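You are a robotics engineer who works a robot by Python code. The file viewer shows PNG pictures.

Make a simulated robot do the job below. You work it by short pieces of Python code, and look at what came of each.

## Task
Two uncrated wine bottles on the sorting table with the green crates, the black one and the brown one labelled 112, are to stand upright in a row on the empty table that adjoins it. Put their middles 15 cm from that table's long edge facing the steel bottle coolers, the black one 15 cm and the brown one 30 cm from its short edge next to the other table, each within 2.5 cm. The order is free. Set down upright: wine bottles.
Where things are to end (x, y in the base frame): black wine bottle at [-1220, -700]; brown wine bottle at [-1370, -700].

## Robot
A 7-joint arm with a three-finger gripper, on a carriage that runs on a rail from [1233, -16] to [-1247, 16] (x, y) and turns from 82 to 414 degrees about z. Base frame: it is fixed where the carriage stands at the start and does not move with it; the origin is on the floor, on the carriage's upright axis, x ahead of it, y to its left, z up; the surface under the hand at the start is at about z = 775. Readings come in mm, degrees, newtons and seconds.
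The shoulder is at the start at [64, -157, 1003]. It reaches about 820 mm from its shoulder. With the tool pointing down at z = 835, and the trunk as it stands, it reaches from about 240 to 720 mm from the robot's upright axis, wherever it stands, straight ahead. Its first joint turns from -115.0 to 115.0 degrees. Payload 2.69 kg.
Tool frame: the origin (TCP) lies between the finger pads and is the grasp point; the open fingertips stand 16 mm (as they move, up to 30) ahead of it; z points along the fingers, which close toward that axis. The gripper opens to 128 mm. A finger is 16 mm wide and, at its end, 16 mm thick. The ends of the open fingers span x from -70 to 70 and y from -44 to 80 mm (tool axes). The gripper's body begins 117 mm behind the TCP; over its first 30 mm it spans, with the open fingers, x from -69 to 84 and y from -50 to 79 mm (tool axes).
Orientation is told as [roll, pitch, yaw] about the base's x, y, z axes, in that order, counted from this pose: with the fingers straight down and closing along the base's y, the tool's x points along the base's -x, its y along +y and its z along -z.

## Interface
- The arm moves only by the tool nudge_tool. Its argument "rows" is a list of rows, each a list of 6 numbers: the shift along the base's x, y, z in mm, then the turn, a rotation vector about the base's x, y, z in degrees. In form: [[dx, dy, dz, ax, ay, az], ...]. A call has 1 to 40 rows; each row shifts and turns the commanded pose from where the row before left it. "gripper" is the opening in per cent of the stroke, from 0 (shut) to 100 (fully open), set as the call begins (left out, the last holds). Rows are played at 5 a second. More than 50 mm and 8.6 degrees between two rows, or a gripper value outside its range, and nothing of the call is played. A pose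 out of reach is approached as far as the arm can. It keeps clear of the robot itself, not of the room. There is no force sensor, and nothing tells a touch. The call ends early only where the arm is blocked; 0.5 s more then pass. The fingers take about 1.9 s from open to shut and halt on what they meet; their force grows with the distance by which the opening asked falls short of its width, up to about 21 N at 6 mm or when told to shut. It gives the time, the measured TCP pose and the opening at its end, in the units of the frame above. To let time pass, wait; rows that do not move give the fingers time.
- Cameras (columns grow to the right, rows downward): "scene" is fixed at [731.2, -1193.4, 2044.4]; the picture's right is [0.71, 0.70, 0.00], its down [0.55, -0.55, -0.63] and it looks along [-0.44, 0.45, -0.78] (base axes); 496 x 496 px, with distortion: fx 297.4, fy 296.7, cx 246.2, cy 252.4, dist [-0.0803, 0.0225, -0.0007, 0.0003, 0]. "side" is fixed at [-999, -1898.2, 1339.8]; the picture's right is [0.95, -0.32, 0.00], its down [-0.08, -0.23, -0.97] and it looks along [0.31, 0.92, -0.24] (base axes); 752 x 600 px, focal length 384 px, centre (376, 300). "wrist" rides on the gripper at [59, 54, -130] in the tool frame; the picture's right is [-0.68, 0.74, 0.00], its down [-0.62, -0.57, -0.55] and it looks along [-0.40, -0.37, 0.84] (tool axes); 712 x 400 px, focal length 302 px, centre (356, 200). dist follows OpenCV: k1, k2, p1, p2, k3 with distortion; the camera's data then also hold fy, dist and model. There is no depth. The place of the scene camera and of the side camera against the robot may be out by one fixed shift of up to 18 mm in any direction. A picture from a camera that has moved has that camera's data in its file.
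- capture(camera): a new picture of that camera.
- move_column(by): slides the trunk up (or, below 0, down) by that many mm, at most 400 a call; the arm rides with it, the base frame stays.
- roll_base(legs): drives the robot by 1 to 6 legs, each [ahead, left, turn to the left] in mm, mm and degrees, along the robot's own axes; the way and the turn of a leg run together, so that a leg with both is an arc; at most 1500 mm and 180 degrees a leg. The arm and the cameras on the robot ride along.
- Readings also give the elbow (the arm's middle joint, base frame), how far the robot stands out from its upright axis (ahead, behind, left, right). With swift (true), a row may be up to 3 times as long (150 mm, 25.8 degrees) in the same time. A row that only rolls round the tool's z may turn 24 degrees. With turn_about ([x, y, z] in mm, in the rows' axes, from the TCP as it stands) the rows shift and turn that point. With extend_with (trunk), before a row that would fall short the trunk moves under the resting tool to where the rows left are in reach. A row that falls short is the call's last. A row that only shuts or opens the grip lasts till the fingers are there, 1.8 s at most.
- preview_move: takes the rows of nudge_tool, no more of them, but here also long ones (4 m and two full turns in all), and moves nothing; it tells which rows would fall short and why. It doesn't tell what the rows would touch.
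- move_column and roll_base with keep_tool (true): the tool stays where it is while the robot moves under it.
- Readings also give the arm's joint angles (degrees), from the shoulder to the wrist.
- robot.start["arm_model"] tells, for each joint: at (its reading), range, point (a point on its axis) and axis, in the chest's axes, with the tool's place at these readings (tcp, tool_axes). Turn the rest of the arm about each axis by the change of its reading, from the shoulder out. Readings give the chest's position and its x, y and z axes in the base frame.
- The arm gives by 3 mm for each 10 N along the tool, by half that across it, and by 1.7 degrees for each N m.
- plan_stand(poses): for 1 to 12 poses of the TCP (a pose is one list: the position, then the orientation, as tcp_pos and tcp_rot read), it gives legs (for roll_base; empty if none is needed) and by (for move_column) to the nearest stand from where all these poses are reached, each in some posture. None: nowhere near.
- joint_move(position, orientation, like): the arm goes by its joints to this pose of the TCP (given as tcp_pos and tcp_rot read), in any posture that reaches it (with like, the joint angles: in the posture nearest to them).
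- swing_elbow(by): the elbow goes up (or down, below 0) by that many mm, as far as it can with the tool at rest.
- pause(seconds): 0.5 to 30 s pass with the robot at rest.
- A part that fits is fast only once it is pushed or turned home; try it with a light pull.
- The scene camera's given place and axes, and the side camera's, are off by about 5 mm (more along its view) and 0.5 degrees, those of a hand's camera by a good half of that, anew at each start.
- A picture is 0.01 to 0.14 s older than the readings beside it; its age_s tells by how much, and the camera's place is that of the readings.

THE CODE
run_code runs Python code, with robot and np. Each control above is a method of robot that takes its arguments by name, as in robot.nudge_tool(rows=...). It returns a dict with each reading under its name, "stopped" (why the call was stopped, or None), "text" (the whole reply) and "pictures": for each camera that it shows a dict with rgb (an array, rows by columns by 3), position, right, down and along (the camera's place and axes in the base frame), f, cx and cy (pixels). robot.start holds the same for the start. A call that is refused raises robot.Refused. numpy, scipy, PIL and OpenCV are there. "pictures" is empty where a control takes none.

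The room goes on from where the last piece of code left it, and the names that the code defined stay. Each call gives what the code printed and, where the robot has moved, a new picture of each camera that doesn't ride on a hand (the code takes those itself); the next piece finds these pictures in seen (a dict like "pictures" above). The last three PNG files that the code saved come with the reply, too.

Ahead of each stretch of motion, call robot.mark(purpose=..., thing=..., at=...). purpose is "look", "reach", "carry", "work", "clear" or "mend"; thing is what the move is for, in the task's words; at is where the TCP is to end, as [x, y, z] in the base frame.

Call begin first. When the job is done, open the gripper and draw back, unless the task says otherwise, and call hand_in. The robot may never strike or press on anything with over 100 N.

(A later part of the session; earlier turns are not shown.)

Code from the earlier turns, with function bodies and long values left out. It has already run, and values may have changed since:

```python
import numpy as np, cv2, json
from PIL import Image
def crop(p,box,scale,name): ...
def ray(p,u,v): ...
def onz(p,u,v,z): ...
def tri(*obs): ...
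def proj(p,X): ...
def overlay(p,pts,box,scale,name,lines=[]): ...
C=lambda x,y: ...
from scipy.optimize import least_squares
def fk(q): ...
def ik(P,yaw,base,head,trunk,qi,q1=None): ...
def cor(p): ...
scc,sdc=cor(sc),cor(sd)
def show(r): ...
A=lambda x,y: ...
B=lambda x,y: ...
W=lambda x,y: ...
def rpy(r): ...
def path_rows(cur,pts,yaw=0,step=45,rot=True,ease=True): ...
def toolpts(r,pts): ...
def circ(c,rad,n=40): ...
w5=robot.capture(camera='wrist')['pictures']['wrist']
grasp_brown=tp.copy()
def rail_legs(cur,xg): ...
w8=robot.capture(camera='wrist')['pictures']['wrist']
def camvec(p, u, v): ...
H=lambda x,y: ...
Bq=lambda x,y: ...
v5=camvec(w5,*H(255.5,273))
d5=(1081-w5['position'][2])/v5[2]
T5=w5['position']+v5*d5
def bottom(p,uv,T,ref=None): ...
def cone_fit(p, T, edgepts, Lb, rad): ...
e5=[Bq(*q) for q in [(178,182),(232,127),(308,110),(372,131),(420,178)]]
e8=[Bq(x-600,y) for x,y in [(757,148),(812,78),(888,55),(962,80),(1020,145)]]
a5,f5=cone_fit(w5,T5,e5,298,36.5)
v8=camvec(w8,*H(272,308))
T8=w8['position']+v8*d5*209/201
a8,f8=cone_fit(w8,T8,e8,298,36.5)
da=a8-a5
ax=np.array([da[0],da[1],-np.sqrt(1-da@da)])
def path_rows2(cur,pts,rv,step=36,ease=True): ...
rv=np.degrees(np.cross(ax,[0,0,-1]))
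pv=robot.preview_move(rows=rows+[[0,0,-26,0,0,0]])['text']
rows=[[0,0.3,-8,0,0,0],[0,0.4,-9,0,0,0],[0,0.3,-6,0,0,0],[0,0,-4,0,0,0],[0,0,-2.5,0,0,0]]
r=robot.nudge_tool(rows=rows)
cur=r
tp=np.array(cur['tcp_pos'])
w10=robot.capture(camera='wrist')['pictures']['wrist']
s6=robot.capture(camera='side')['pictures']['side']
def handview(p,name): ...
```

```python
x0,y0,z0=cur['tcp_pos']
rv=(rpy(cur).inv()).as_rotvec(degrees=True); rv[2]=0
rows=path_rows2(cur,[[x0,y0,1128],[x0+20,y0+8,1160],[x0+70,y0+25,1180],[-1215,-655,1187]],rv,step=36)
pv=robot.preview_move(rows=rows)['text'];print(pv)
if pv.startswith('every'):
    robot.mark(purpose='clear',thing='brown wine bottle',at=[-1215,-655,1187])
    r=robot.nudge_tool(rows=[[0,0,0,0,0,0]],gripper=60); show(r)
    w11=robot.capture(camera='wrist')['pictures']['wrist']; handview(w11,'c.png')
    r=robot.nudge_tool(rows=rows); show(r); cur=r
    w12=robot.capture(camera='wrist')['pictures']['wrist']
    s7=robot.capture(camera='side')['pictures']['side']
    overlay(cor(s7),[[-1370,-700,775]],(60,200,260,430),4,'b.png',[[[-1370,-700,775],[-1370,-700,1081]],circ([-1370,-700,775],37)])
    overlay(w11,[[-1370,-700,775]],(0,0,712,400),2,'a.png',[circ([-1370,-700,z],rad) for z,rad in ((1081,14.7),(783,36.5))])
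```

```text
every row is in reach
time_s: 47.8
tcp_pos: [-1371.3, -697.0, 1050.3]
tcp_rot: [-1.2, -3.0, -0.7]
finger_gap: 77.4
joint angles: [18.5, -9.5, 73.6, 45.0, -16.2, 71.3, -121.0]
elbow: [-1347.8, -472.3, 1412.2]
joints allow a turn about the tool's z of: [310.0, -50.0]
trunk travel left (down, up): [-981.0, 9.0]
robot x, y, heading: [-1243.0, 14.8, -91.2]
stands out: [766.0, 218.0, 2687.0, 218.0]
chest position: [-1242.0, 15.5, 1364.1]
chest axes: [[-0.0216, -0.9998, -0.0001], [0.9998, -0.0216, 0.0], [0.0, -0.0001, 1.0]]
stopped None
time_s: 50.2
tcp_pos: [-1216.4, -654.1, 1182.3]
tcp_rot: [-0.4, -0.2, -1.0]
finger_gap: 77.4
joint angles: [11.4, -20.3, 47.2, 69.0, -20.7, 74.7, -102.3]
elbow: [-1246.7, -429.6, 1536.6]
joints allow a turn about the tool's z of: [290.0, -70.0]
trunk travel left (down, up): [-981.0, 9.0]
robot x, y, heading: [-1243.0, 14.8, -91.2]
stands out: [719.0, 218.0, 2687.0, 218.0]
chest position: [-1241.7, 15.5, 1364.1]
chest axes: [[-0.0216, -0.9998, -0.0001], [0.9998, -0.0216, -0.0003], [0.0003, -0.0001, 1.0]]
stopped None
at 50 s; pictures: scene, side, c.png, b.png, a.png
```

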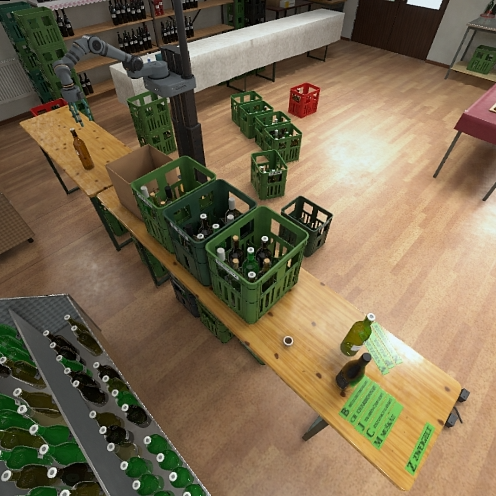

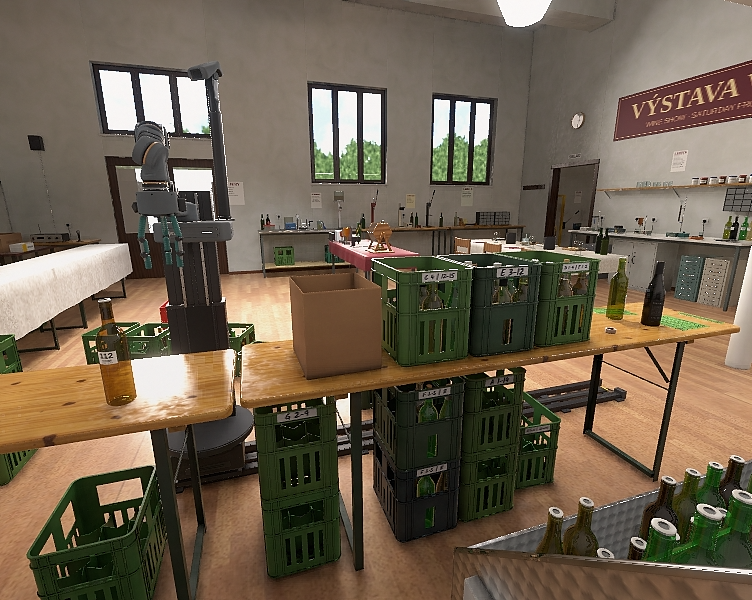

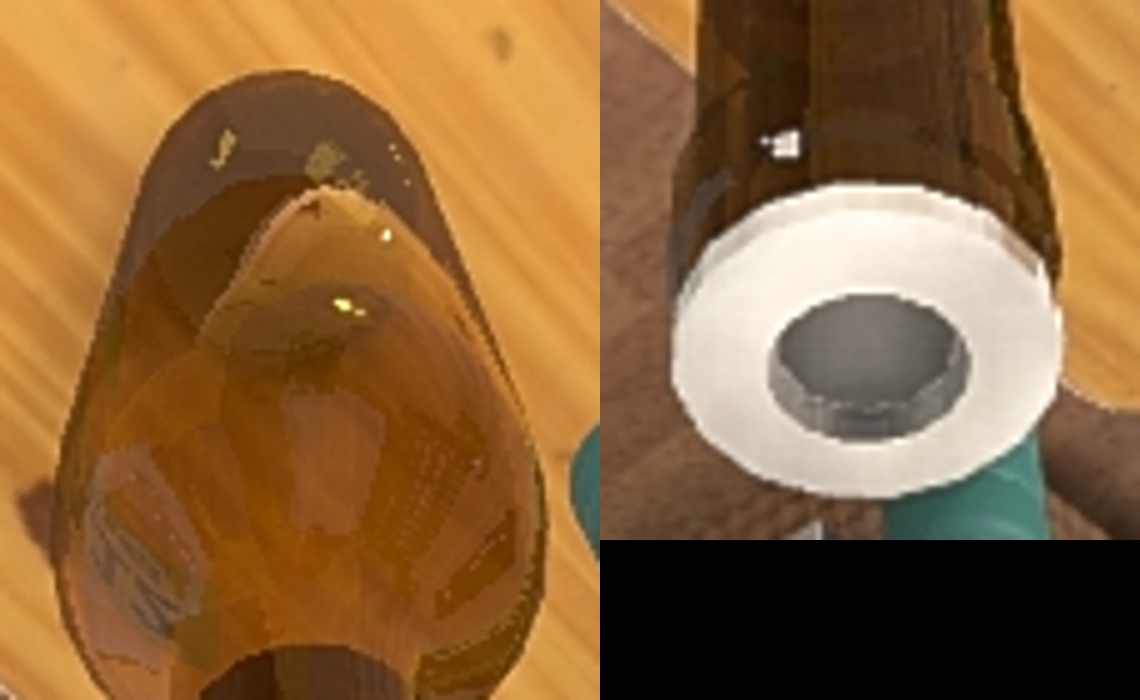

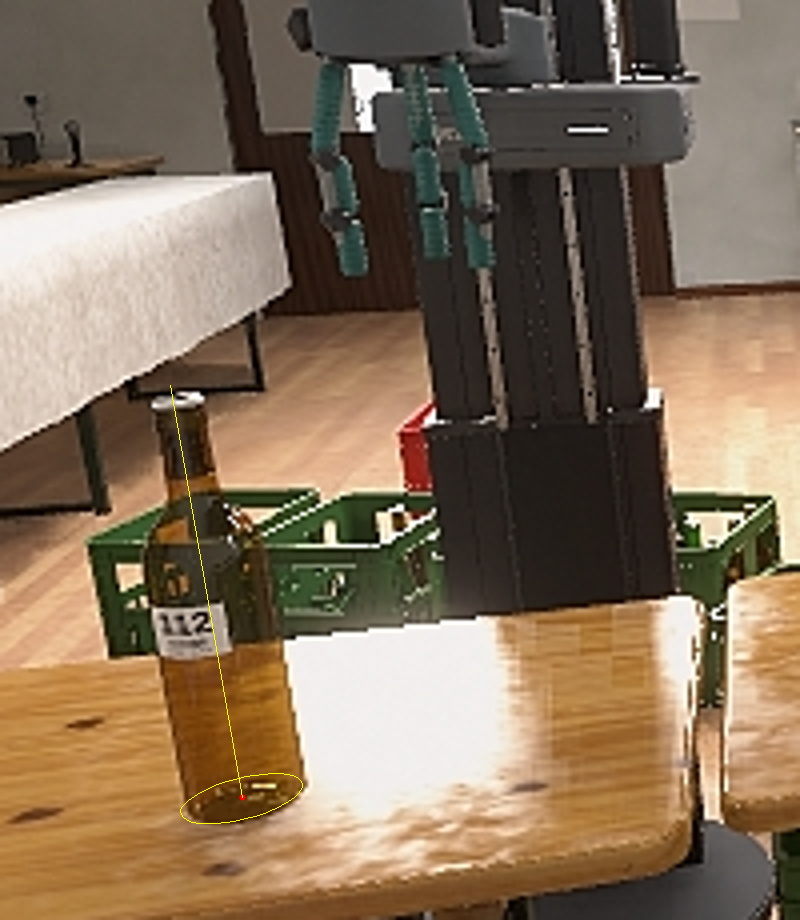

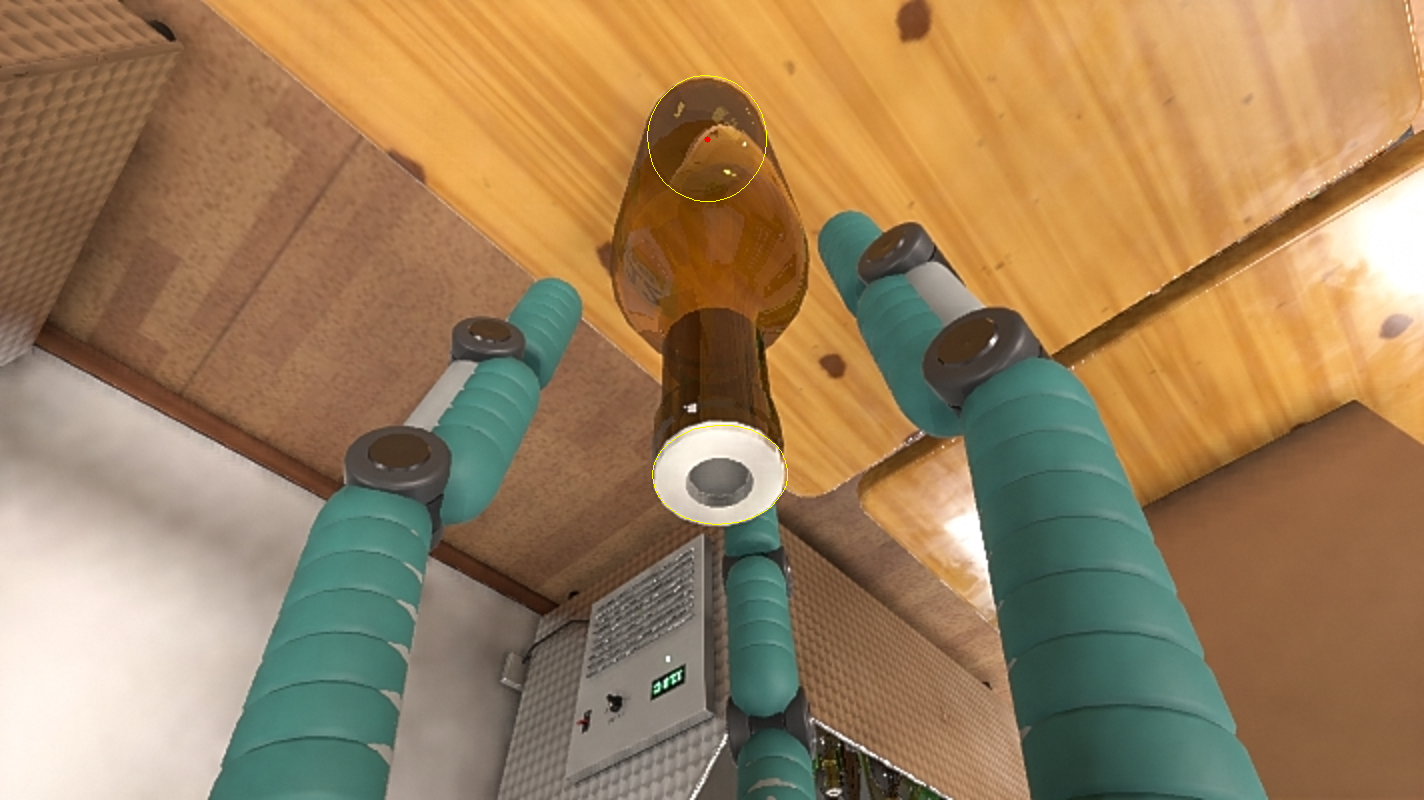

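```python
A=lambda x,y:(0+x/3.5-.5,80+y/3.5-.5)
C=lambda x,y:(340+x/4-.5,130+y/4-.5)
tops_scene=[(503,375),(535,398),(571,431),(588,374),(660,510),(711,476),(756,512),(702,548),(811,418),(806,478)]
tops_side=[(513,526),(540,538),(630,533),(780,518),(906,518)]
for b in tops_side:
    c=sorted([(tri((scc,*A(*a)),(sdc,*C(*b)))[1][0],tuple(tri((scc,*A(*a)),(sdc,*C(*b)))[0]),a) for a in tops_scene+[(824,551),(773,596),(926,554)]])[:2]
    print(b,c)
# highest a top could be if it stood under the hand's lane
for b in tops_side:
    o,d=ray(sdc,*C(*b)); print([round((o+d*(y-o[1])/d[1])[2]) for y in (-720,-600)])
```

```text
(513, 526) [(2.9, (np.float64(-86.2), np.float64(-463.9), np.float64(1083.2)), (811, 418)), (3.8, (np.float64(-255.2), np.float64(-731.5), np.float64(1125.9)), (571, 431))]
(540, 538) [(7.5, (np.float64(-241.6), np.float64(-740.3), np.float64(1124.9)), (571, 431)), (10.9, (np.float64(-71.1), np.float64(-477.5), np.float64(1082.4)), (811, 418))]
(630, 533) [(0.5, (np.float64(-74.8), np.float64(-648.2), np.float64(1103.1)), (711, 476)), (1.4, (np.float64(-2.3), np.float64(-552.2), np.float64(1085.0)), (806, 478))]
(780, 518) [(2.8, (np.float64(198.3), np.float64(-542.6), np.float64(1089.8)), (926, 554)), (2.9, (np.float64(117.5), np.float64(-634.6), np.float64(1105.0)), (824, 551))]
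(906, 518) [(10.3, (np.float64(152.4), np.float64(-747.1), np.float64(1127.1)), (773, 596)), (33.8, (np.float64(84.0), np.float64(-790.6), np.float64(1152.8)), (702, 548))]
[1127, 1108]
[1115, 1094]
[1115, 1094]
[1122, 1101]
[1115, 1094]
at 50 s; pictures: none, as the robot has not moved
```

```python
robot.mark(purpose='reach',thing='black wine bottle',at=[782,-684,1047])
xg=cur['robot x, y, heading'][0]+(780-cur['tcp_pos'][0])
legs=rail_legs(cur,xg);print(legs)
r=robot.roll_base(legs=legs); show(r); cur=r
w13=robot.capture(camera='wrist')['pictures']['wrist']
overlay(w13,[[782.4,-684.2,1076]],(200,0,520,330),3.5,'a.png',[circ([782.4,-684.2,z],rad) for z,rad in ((1076,14.7),(783,40))]+[circ([716.4,-549.5,1080],14.7)])
```

```text
[[np.float64(-8.0), np.float64(998.3), 0], [np.float64(-8.0), np.float64(998.3), 0]]
time_s: 60.5
tcp_pos: [782.5, -679.7, 1181.9]
tcp_rot: [-0.4, -0.3, -1.2]
finger_gap: 77.4
joint angles: [11.5, -20.3, 47.2, 69.0, -20.6, 74.7, -102.5]
elbow: [751.9, -452.9, 1532.7]
trunk travel left (down, up): [-981.0, 9.0]
robot x, y, heading: [756.3, -11.5, -91.4]
stands out: [719.0, 218.0, 686.0, 2217.0]
chest position: [758.0, -10.8, 1364.6]
chest axes: [[-0.0261, -0.9997, -0.0001], [0.9997, -0.0261, -0.0004], [0.0004, -0.0001, 1.0]]
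stopped None
at 61 s; pictures: scene, side, a.png
```

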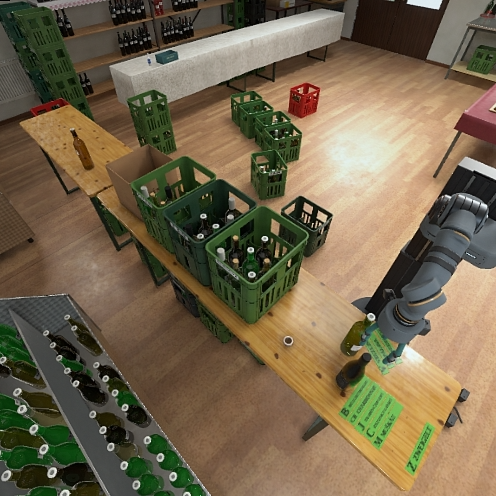

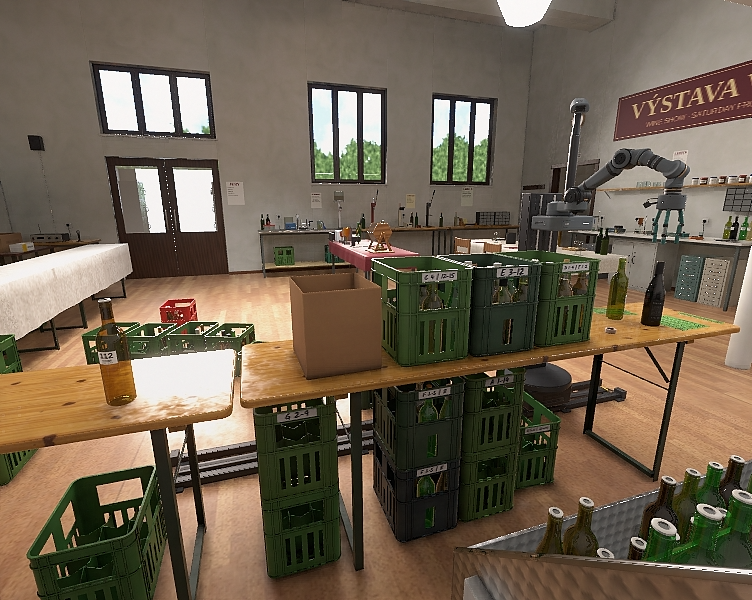

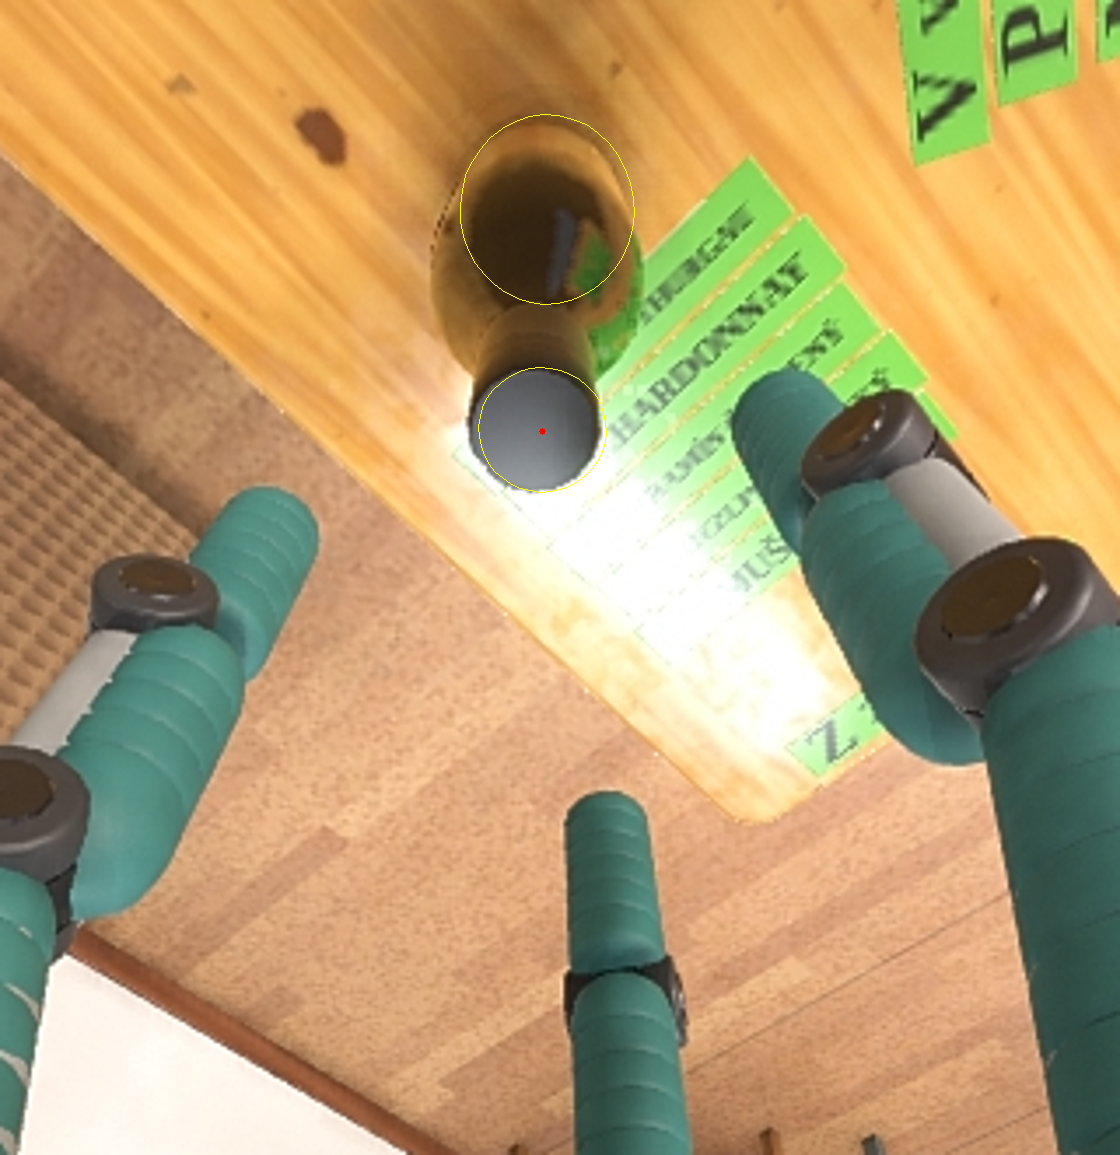

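```python
P=onz(w13,200+535/3.5-.5,430/3.5-.5,1076);print(P)
kx,ky=float(P[0]),float(P[1])
rv=(rpy(cur).inv()).as_rotvec(degrees=True); rv[2]=0
rows=path_rows2(cur,[[kx,ky,1125],[kx,ky,1049]],rv,step=28)
r=robot.nudge_tool(rows=rows,gripper=45); show(r); cur=r
w14=robot.capture(camera='wrist')['pictures']['wrist']
tp=np.array(cur['tcp_pos'])
overlay(w14,[tp],(200,40,520,400),3,'a.png',[circ([tp[0],tp[1],z],14.9) for z in (1076,1050,1020)])
```

```text
[ 781.02918449 -685.13626881 1076.        ]
time_s: 62.3
tcp_pos: [780.1, -685.1, 1049.5]
tcp_rot: [0.0, -0.3, -1.3]
finger_gap: 57.6
joint angles: [12.2, -20.9, 63.2, 69.9, -14.1, 54.6, -96.3]
elbow: [755.3, -492.3, 1461.4]
joints allow a turn about the tool's z of: [280.0, -70.0]
trunk travel left (down, up): [-981.0, 9.0]
robot x, y, heading: [756.4, -11.5, -91.4]
stands out: [725.0, 218.0, 686.0, 2217.0]
chest position: [757.8, -10.7, 1364.6]
chest axes: [[-0.0261, -0.9997, 0.0], [0.9997, -0.0261, -0.0001], [0.0001, 0.0, 1.0]]
stopped None
at 62 s; pictures: scene, side, a.png
```

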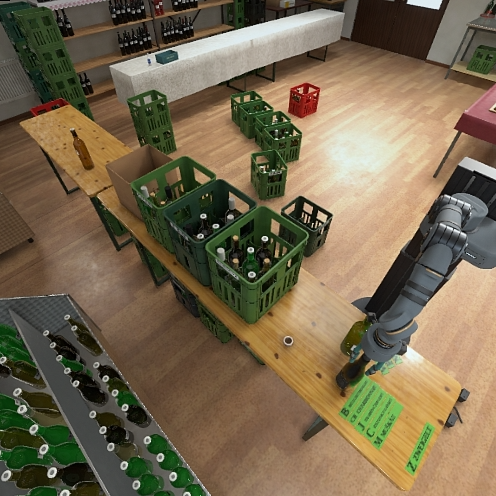

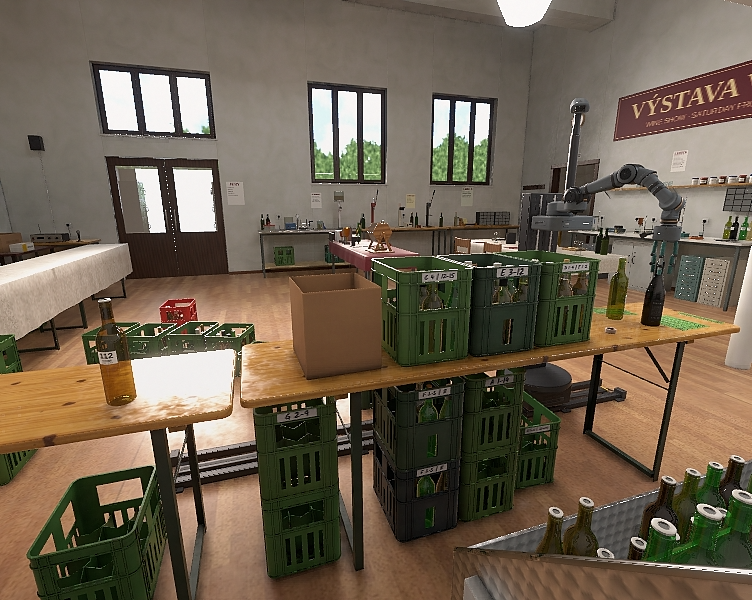

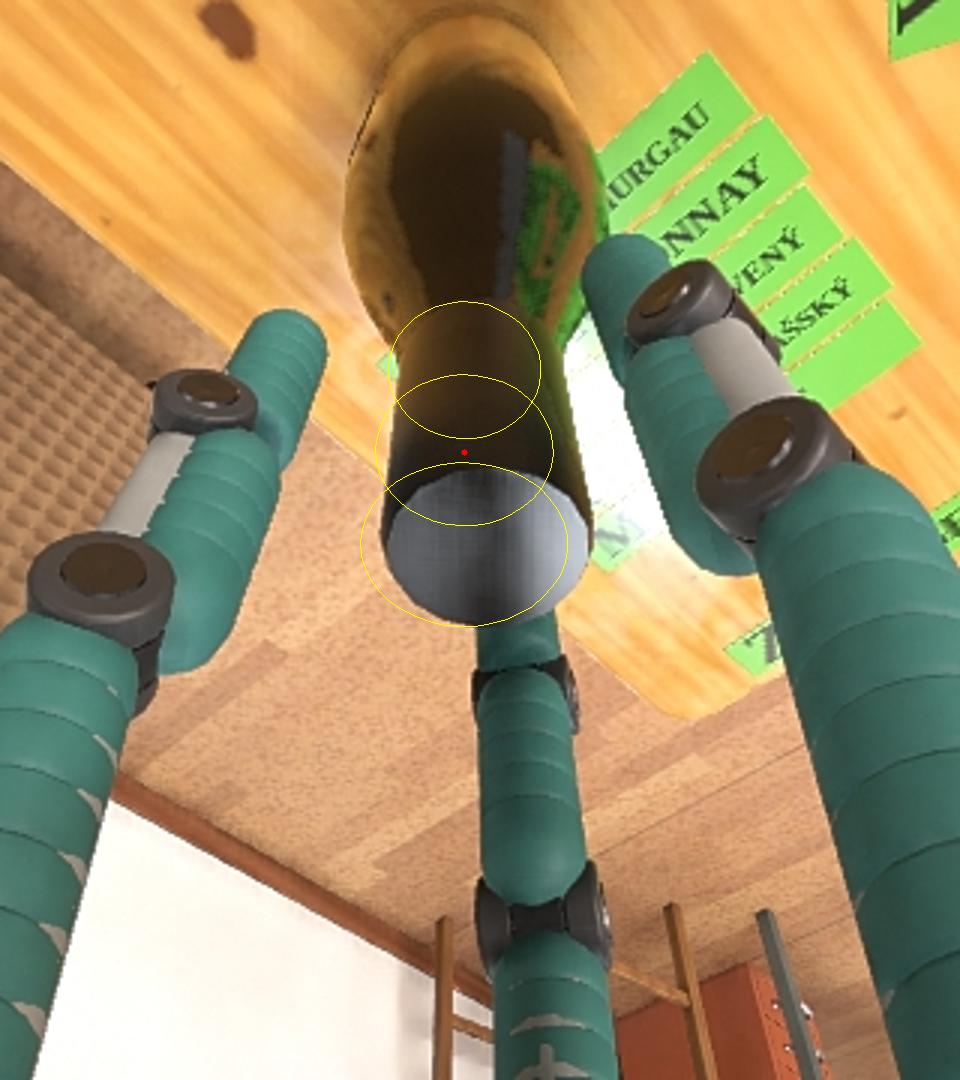

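```python
r=robot.nudge_tool(rows=[[1.7,1.6,0,0,0,0]]+[[0]*6]*3,gripper=0); show(r); cur=r
grasp_black=np.array(cur['tcp_pos'])
w15=robot.capture(camera='wrist')['pictures']['wrist']; handview(w15,'a.png')
if 25<cur['finger_gap']<35:
    robot.mark(purpose='carry',thing='black wine bottle',at=[-1220,-700,1050])
    r=robot.nudge_tool(rows=[[0,0,d,0,0,0] for d in (4,8,12,10)]); show(r); cur=r
    w16=robot.capture(camera='wrist')['pictures']['wrist']; handview(w16,'b.png')
    s8=robot.capture(camera='side')['pictures']['side']
    crop(s8,(610,220,700,340),8,'c.png')
```

```text
time_s: 63.2
tcp_pos: [782.4, -684.5, 1047.7]
tcp_rot: [0.2, 0.0, -1.1]
finger_gap: 31.0
joint angles: [11.9, -20.8, 63.2, 69.7, -14.6, 55.1, -96.0]
elbow: [758.2, -493.9, 1463.3]
joints allow a turn about the tool's z of: [280.0, -70.0]
trunk travel left (down, up): [-981.0, 9.0]
robot x, y, heading: [756.4, -11.5, -91.4]
stands out: [725.0, 218.0, 686.0, 2217.0]
chest position: [757.8, -10.4, 1364.6]
chest axes: [[-0.0261, -0.9997, 0.0002], [0.9997, -0.0261, -0.0001], [0.0001, 0.0002, 1.0]]
stopped None
time_s: 65.2
tcp_pos: [783.7, -683.6, 1082.7]
tcp_rot: [0.1, 0.0, -1.1]
finger_gap: 28.8
joint angles: [11.9, -21.0, 58.2, 71.4, -15.8, 58.9, -97.0]
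elbow: [755.2, -484.6, 1484.0]
joints allow a turn about the tool's z of: [280.0, -70.0]
trunk travel left (down, up): [-981.0, 9.0]
robot x, y, heading: [756.4, -11.5, -91.4]
stands out: [724.0, 218.0, 686.0, 2217.0]
chest position: [759.6, -11.4, 1363.8]
chest axes: [[-0.0261, -0.9997, -0.0013], [0.9997, -0.0261, -0.0001], [0.0, -0.0013, 1.0]]
stopped None
at 65 s; pictures: scene, side, a.png, b.png, c.png
```

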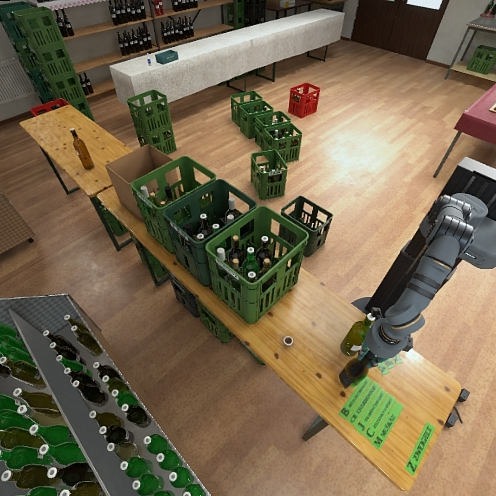

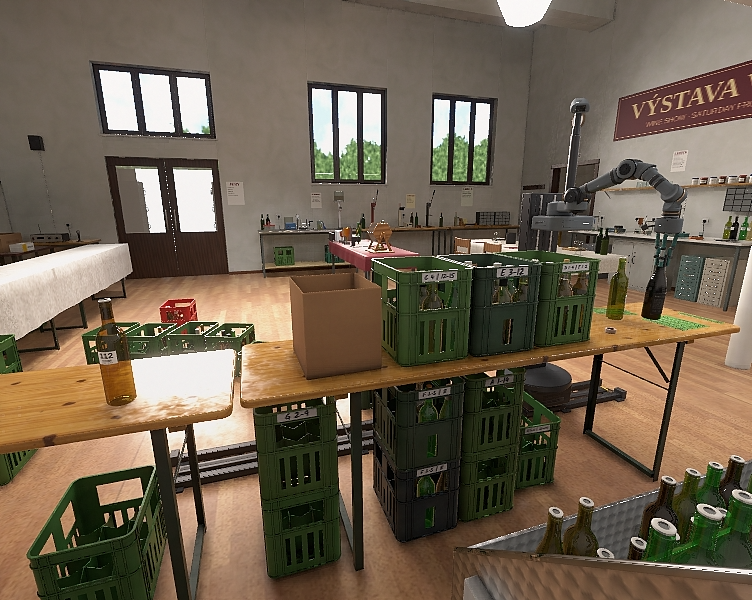

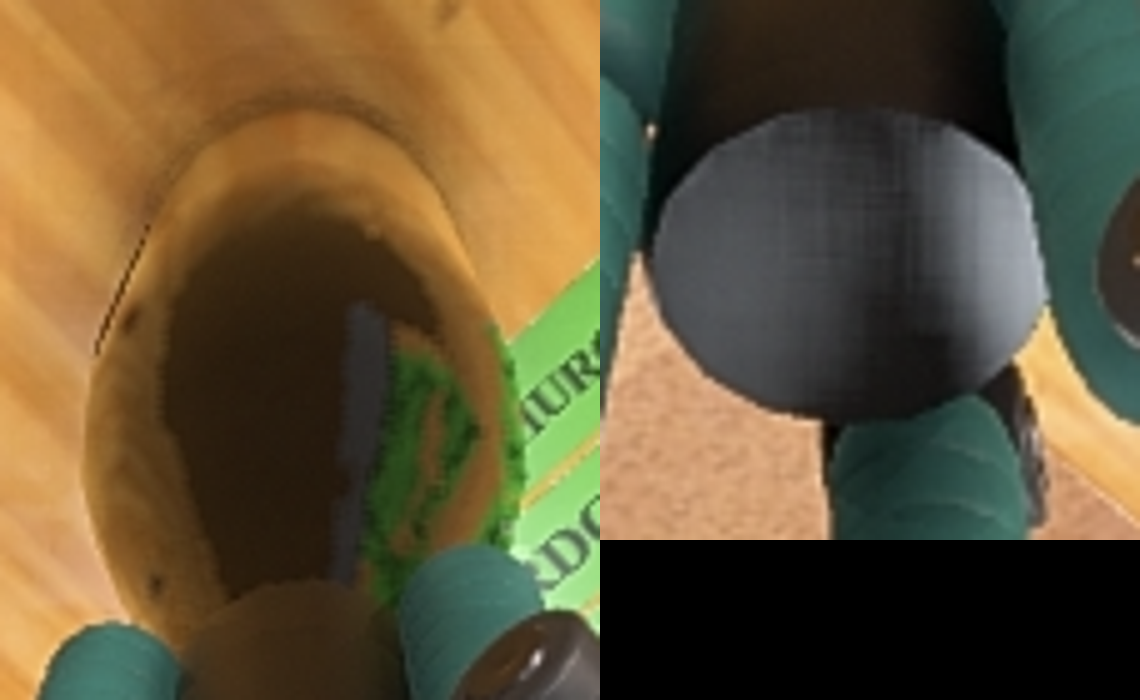

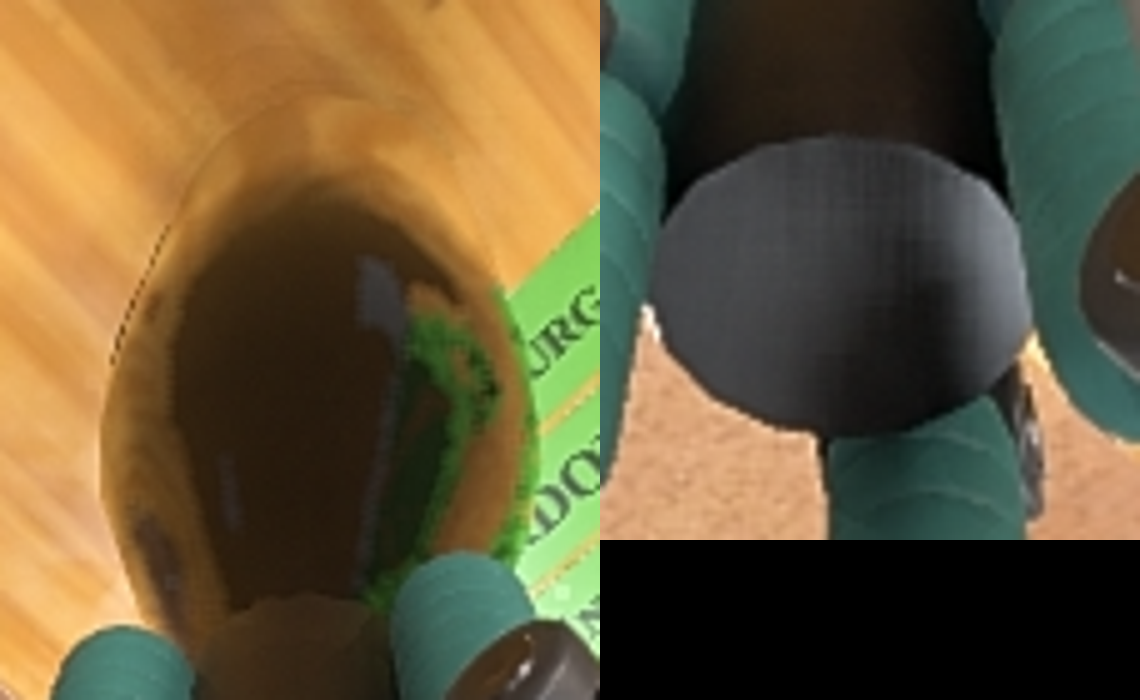

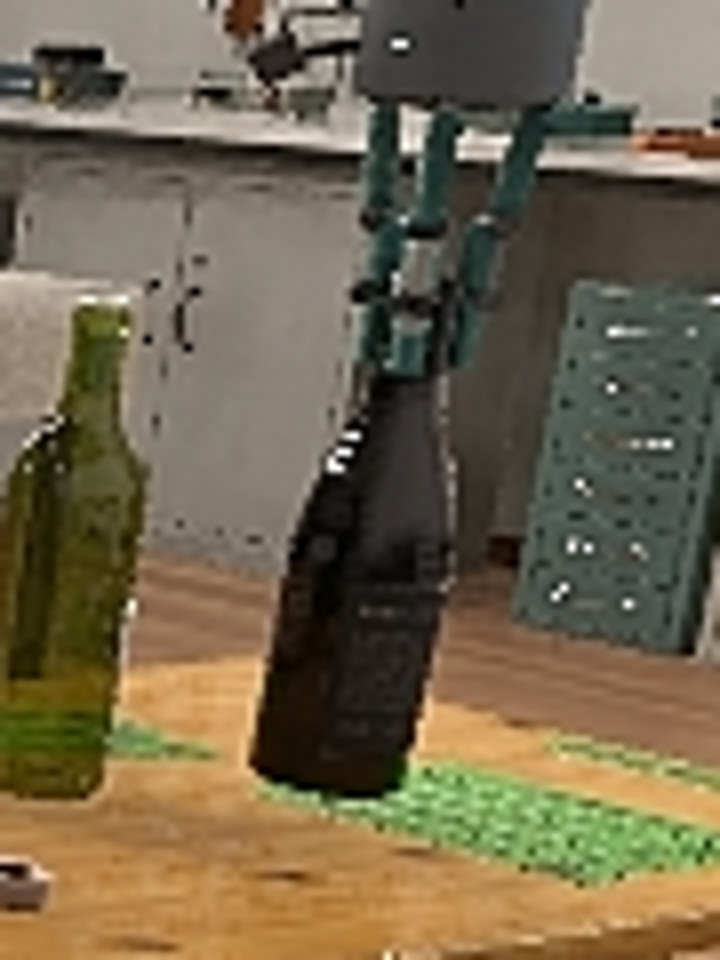

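```python
w17=robot.capture(camera='wrist')['pictures']['wrist']; handview(w17,'a.png')
def shift(p,q,box):
    g=lambda z:cv2.cvtColor(z['rgb'],cv2.COLOR_RGB2GRAY)[box[1]:box[3],box[0]:box[2]].astype(np.float32)
    return cv2.phaseCorrelate(g(p),g(q))
print(shift(w16,w17,(325,190,385,260)))
x0,y0,z0=cur['tcp_pos']
rows=path_rows(cur,[[x0,y0,1200],[x0-1,-670,1290],[x0-3,-622,1385],[x0-5,-555,1455]],step=33,rot=False)
print(len(rows),robot.preview_move(rows=rows)['text'])
```

```text
((0.017116573514456945, 0.020194945091290606), 1.0015676141889007)
15 every row is in reach
at 65 s; pictures: scene, side, a.png
```

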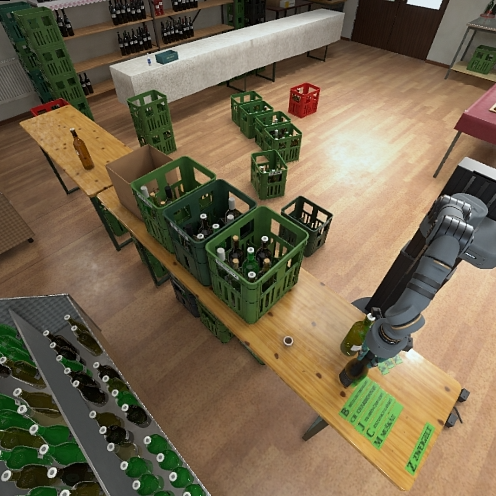

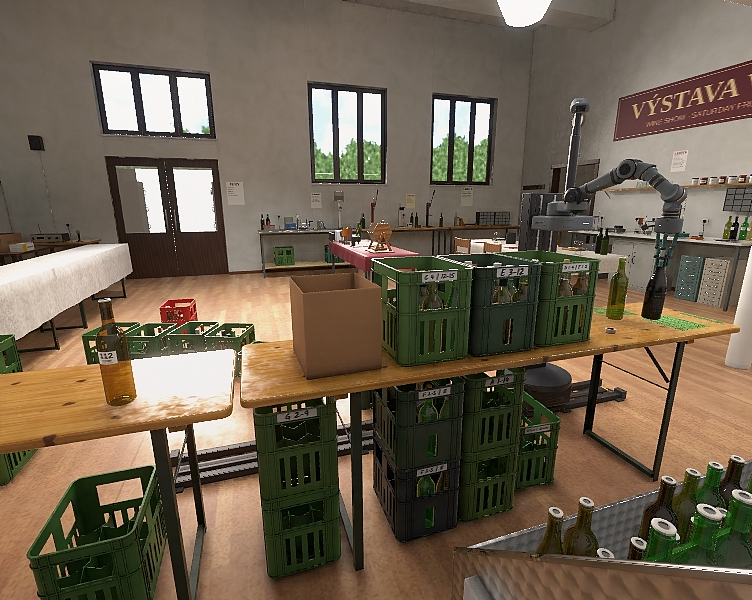

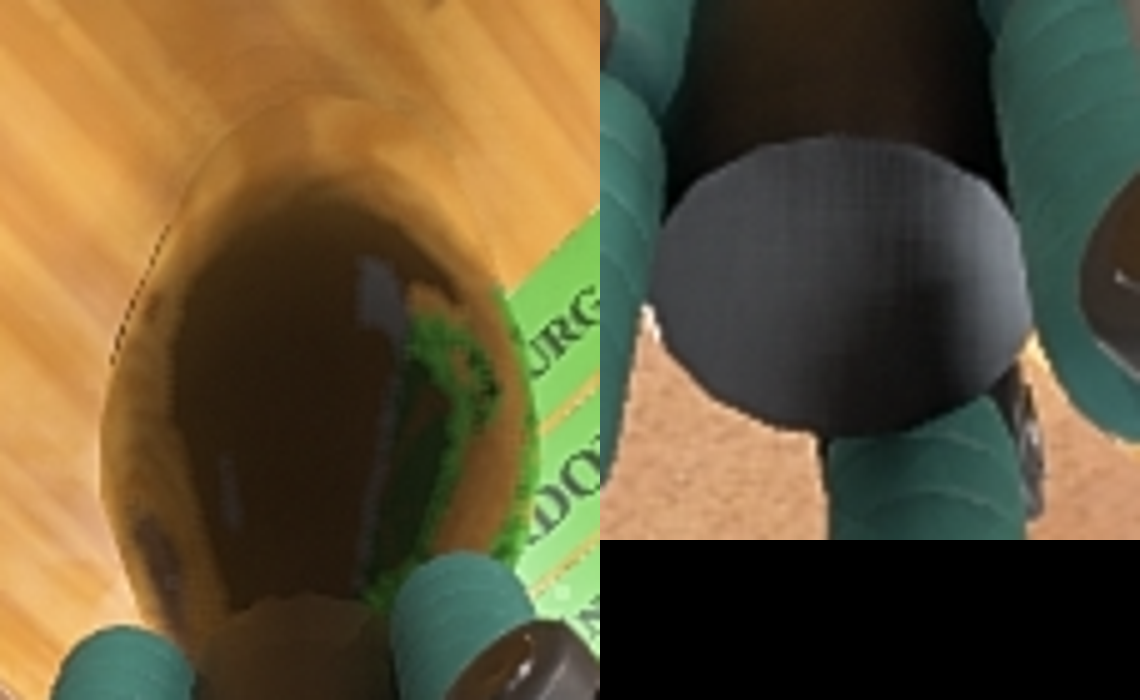

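```python
r=robot.nudge_tool(rows=rows); show(r); cur=r
tp=np.array(cur['tcp_pos'])
w18=robot.capture(camera='wrist')['pictures']['wrist']; handview(w18,'a.png')
print(shift(w17,w18,(325,190,385,260)))
s9=robot.capture(camera='side')['pictures']['side']
overlay(cor(s9),[tp],(560,120,700,340),4.5,'b.png',[[tp,tp-[0,0,276]],circ(tp-[0,0,276],40)])
```

```text
time_s: 68.8
tcp_pos: [778.3, -556.8, 1456.0]
tcp_rot: [0.1, -0.1, -1.1]
finger_gap: 28.8
joint angles: [4.7, -12.6, 18.6, 51.6, -55.2, 141.8, -137.7]
elbow: [752.1, -351.6, 1625.0]
joints allow a turn about the tool's z of: [340.0, -30.0]
trunk travel left (down, up): [-981.0, 9.0]
robot x, y, heading: [756.4, -11.5, -91.4]
stands out: [607.0, 219.0, 686.0, 2217.0]
chest position: [759.6, -11.3, 1363.8]
chest axes: [[-0.0261, -0.9997, -0.0012], [0.9997, -0.0261, 0.0], [0.0, -0.0012, 1.0]]
stopped None
((0.9658772292959874, 1.0181485817532376), 0.30332855074493975)
at 69 s; pictures: scene, side, a.png, b.png
```

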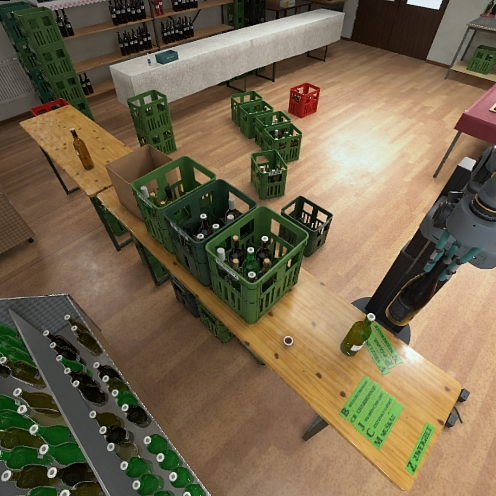

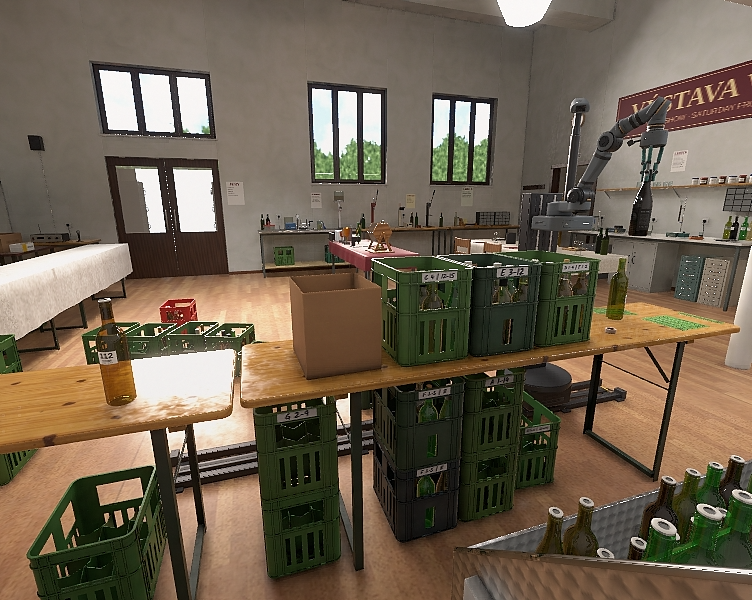

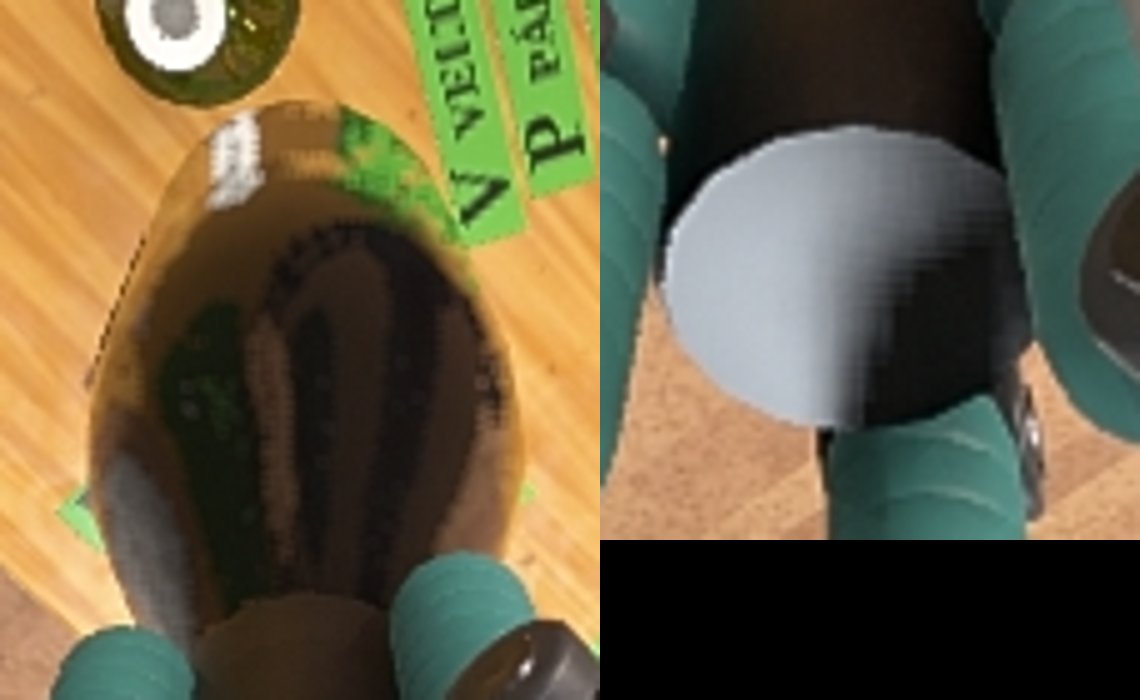

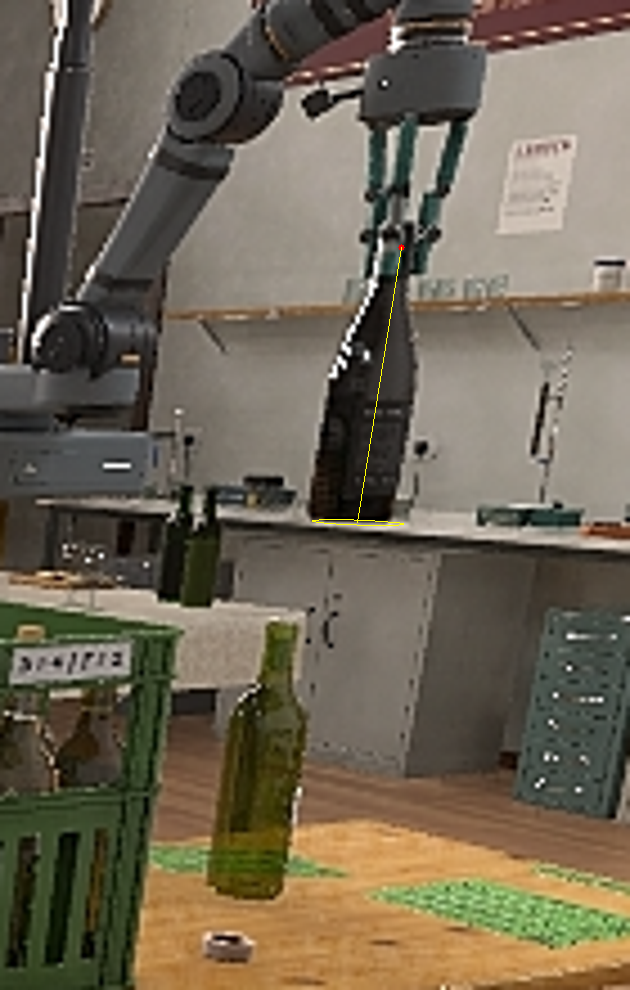

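```python
legs=rail_legs(cur,-1236);print(legs)
r=robot.roll_base(legs=legs); show(r); cur=r
tp=np.array(cur['tcp_pos'])
w19=robot.capture(camera='wrist')['pictures']['wrist']; handview(w19,'a.png')
s10=robot.capture(camera='side')['pictures']['side']
overlay(cor(s10),[tp],(80,100,260,420),3.5,'b.png',[[tp,tp-[0,0,276]],circ(tp-[0,0,276],40),circ([-1220,-700,775],40)])
overlay(w19,[tp,[-1370,-700,1081],[-1220,-700,775]],(0,0,712,400),2,'c.png',[[[-1500,-850,775],[-1070,-850,775],[-1070,-350,775],[-1500,-350,775]]])
```

```text
[[np.float64(11.5), np.float64(-996.2), 0], [np.float64(11.5), np.float64(-996.2), 0]]
time_s: 79.3
tcp_pos: [-1226.9, -531.4, 1454.5]
tcp_rot: [0.2, 0.0, -1.5]
finger_gap: 28.8
joint angles: [4.7, -12.7, 18.5, 52.0, -54.9, 141.4, -137.3]
elbow: [-1249.7, -320.5, 1623.9]
trunk travel left (down, up): [-981.0, 9.0]
robot x, y, heading: [-1243.0, 13.5, -91.8]
stands out: [607.0, 218.0, 2689.0, 218.0]
chest position: [-1242.7, 15.4, 1364.0]
chest axes: [[-0.0323, -0.9995, -0.001], [0.9995, -0.0323, -0.0007], [0.0006, -0.0011, 1.0]]
stopped None
at 79 s; pictures: scene, side, a.png, b.png, c.png
```

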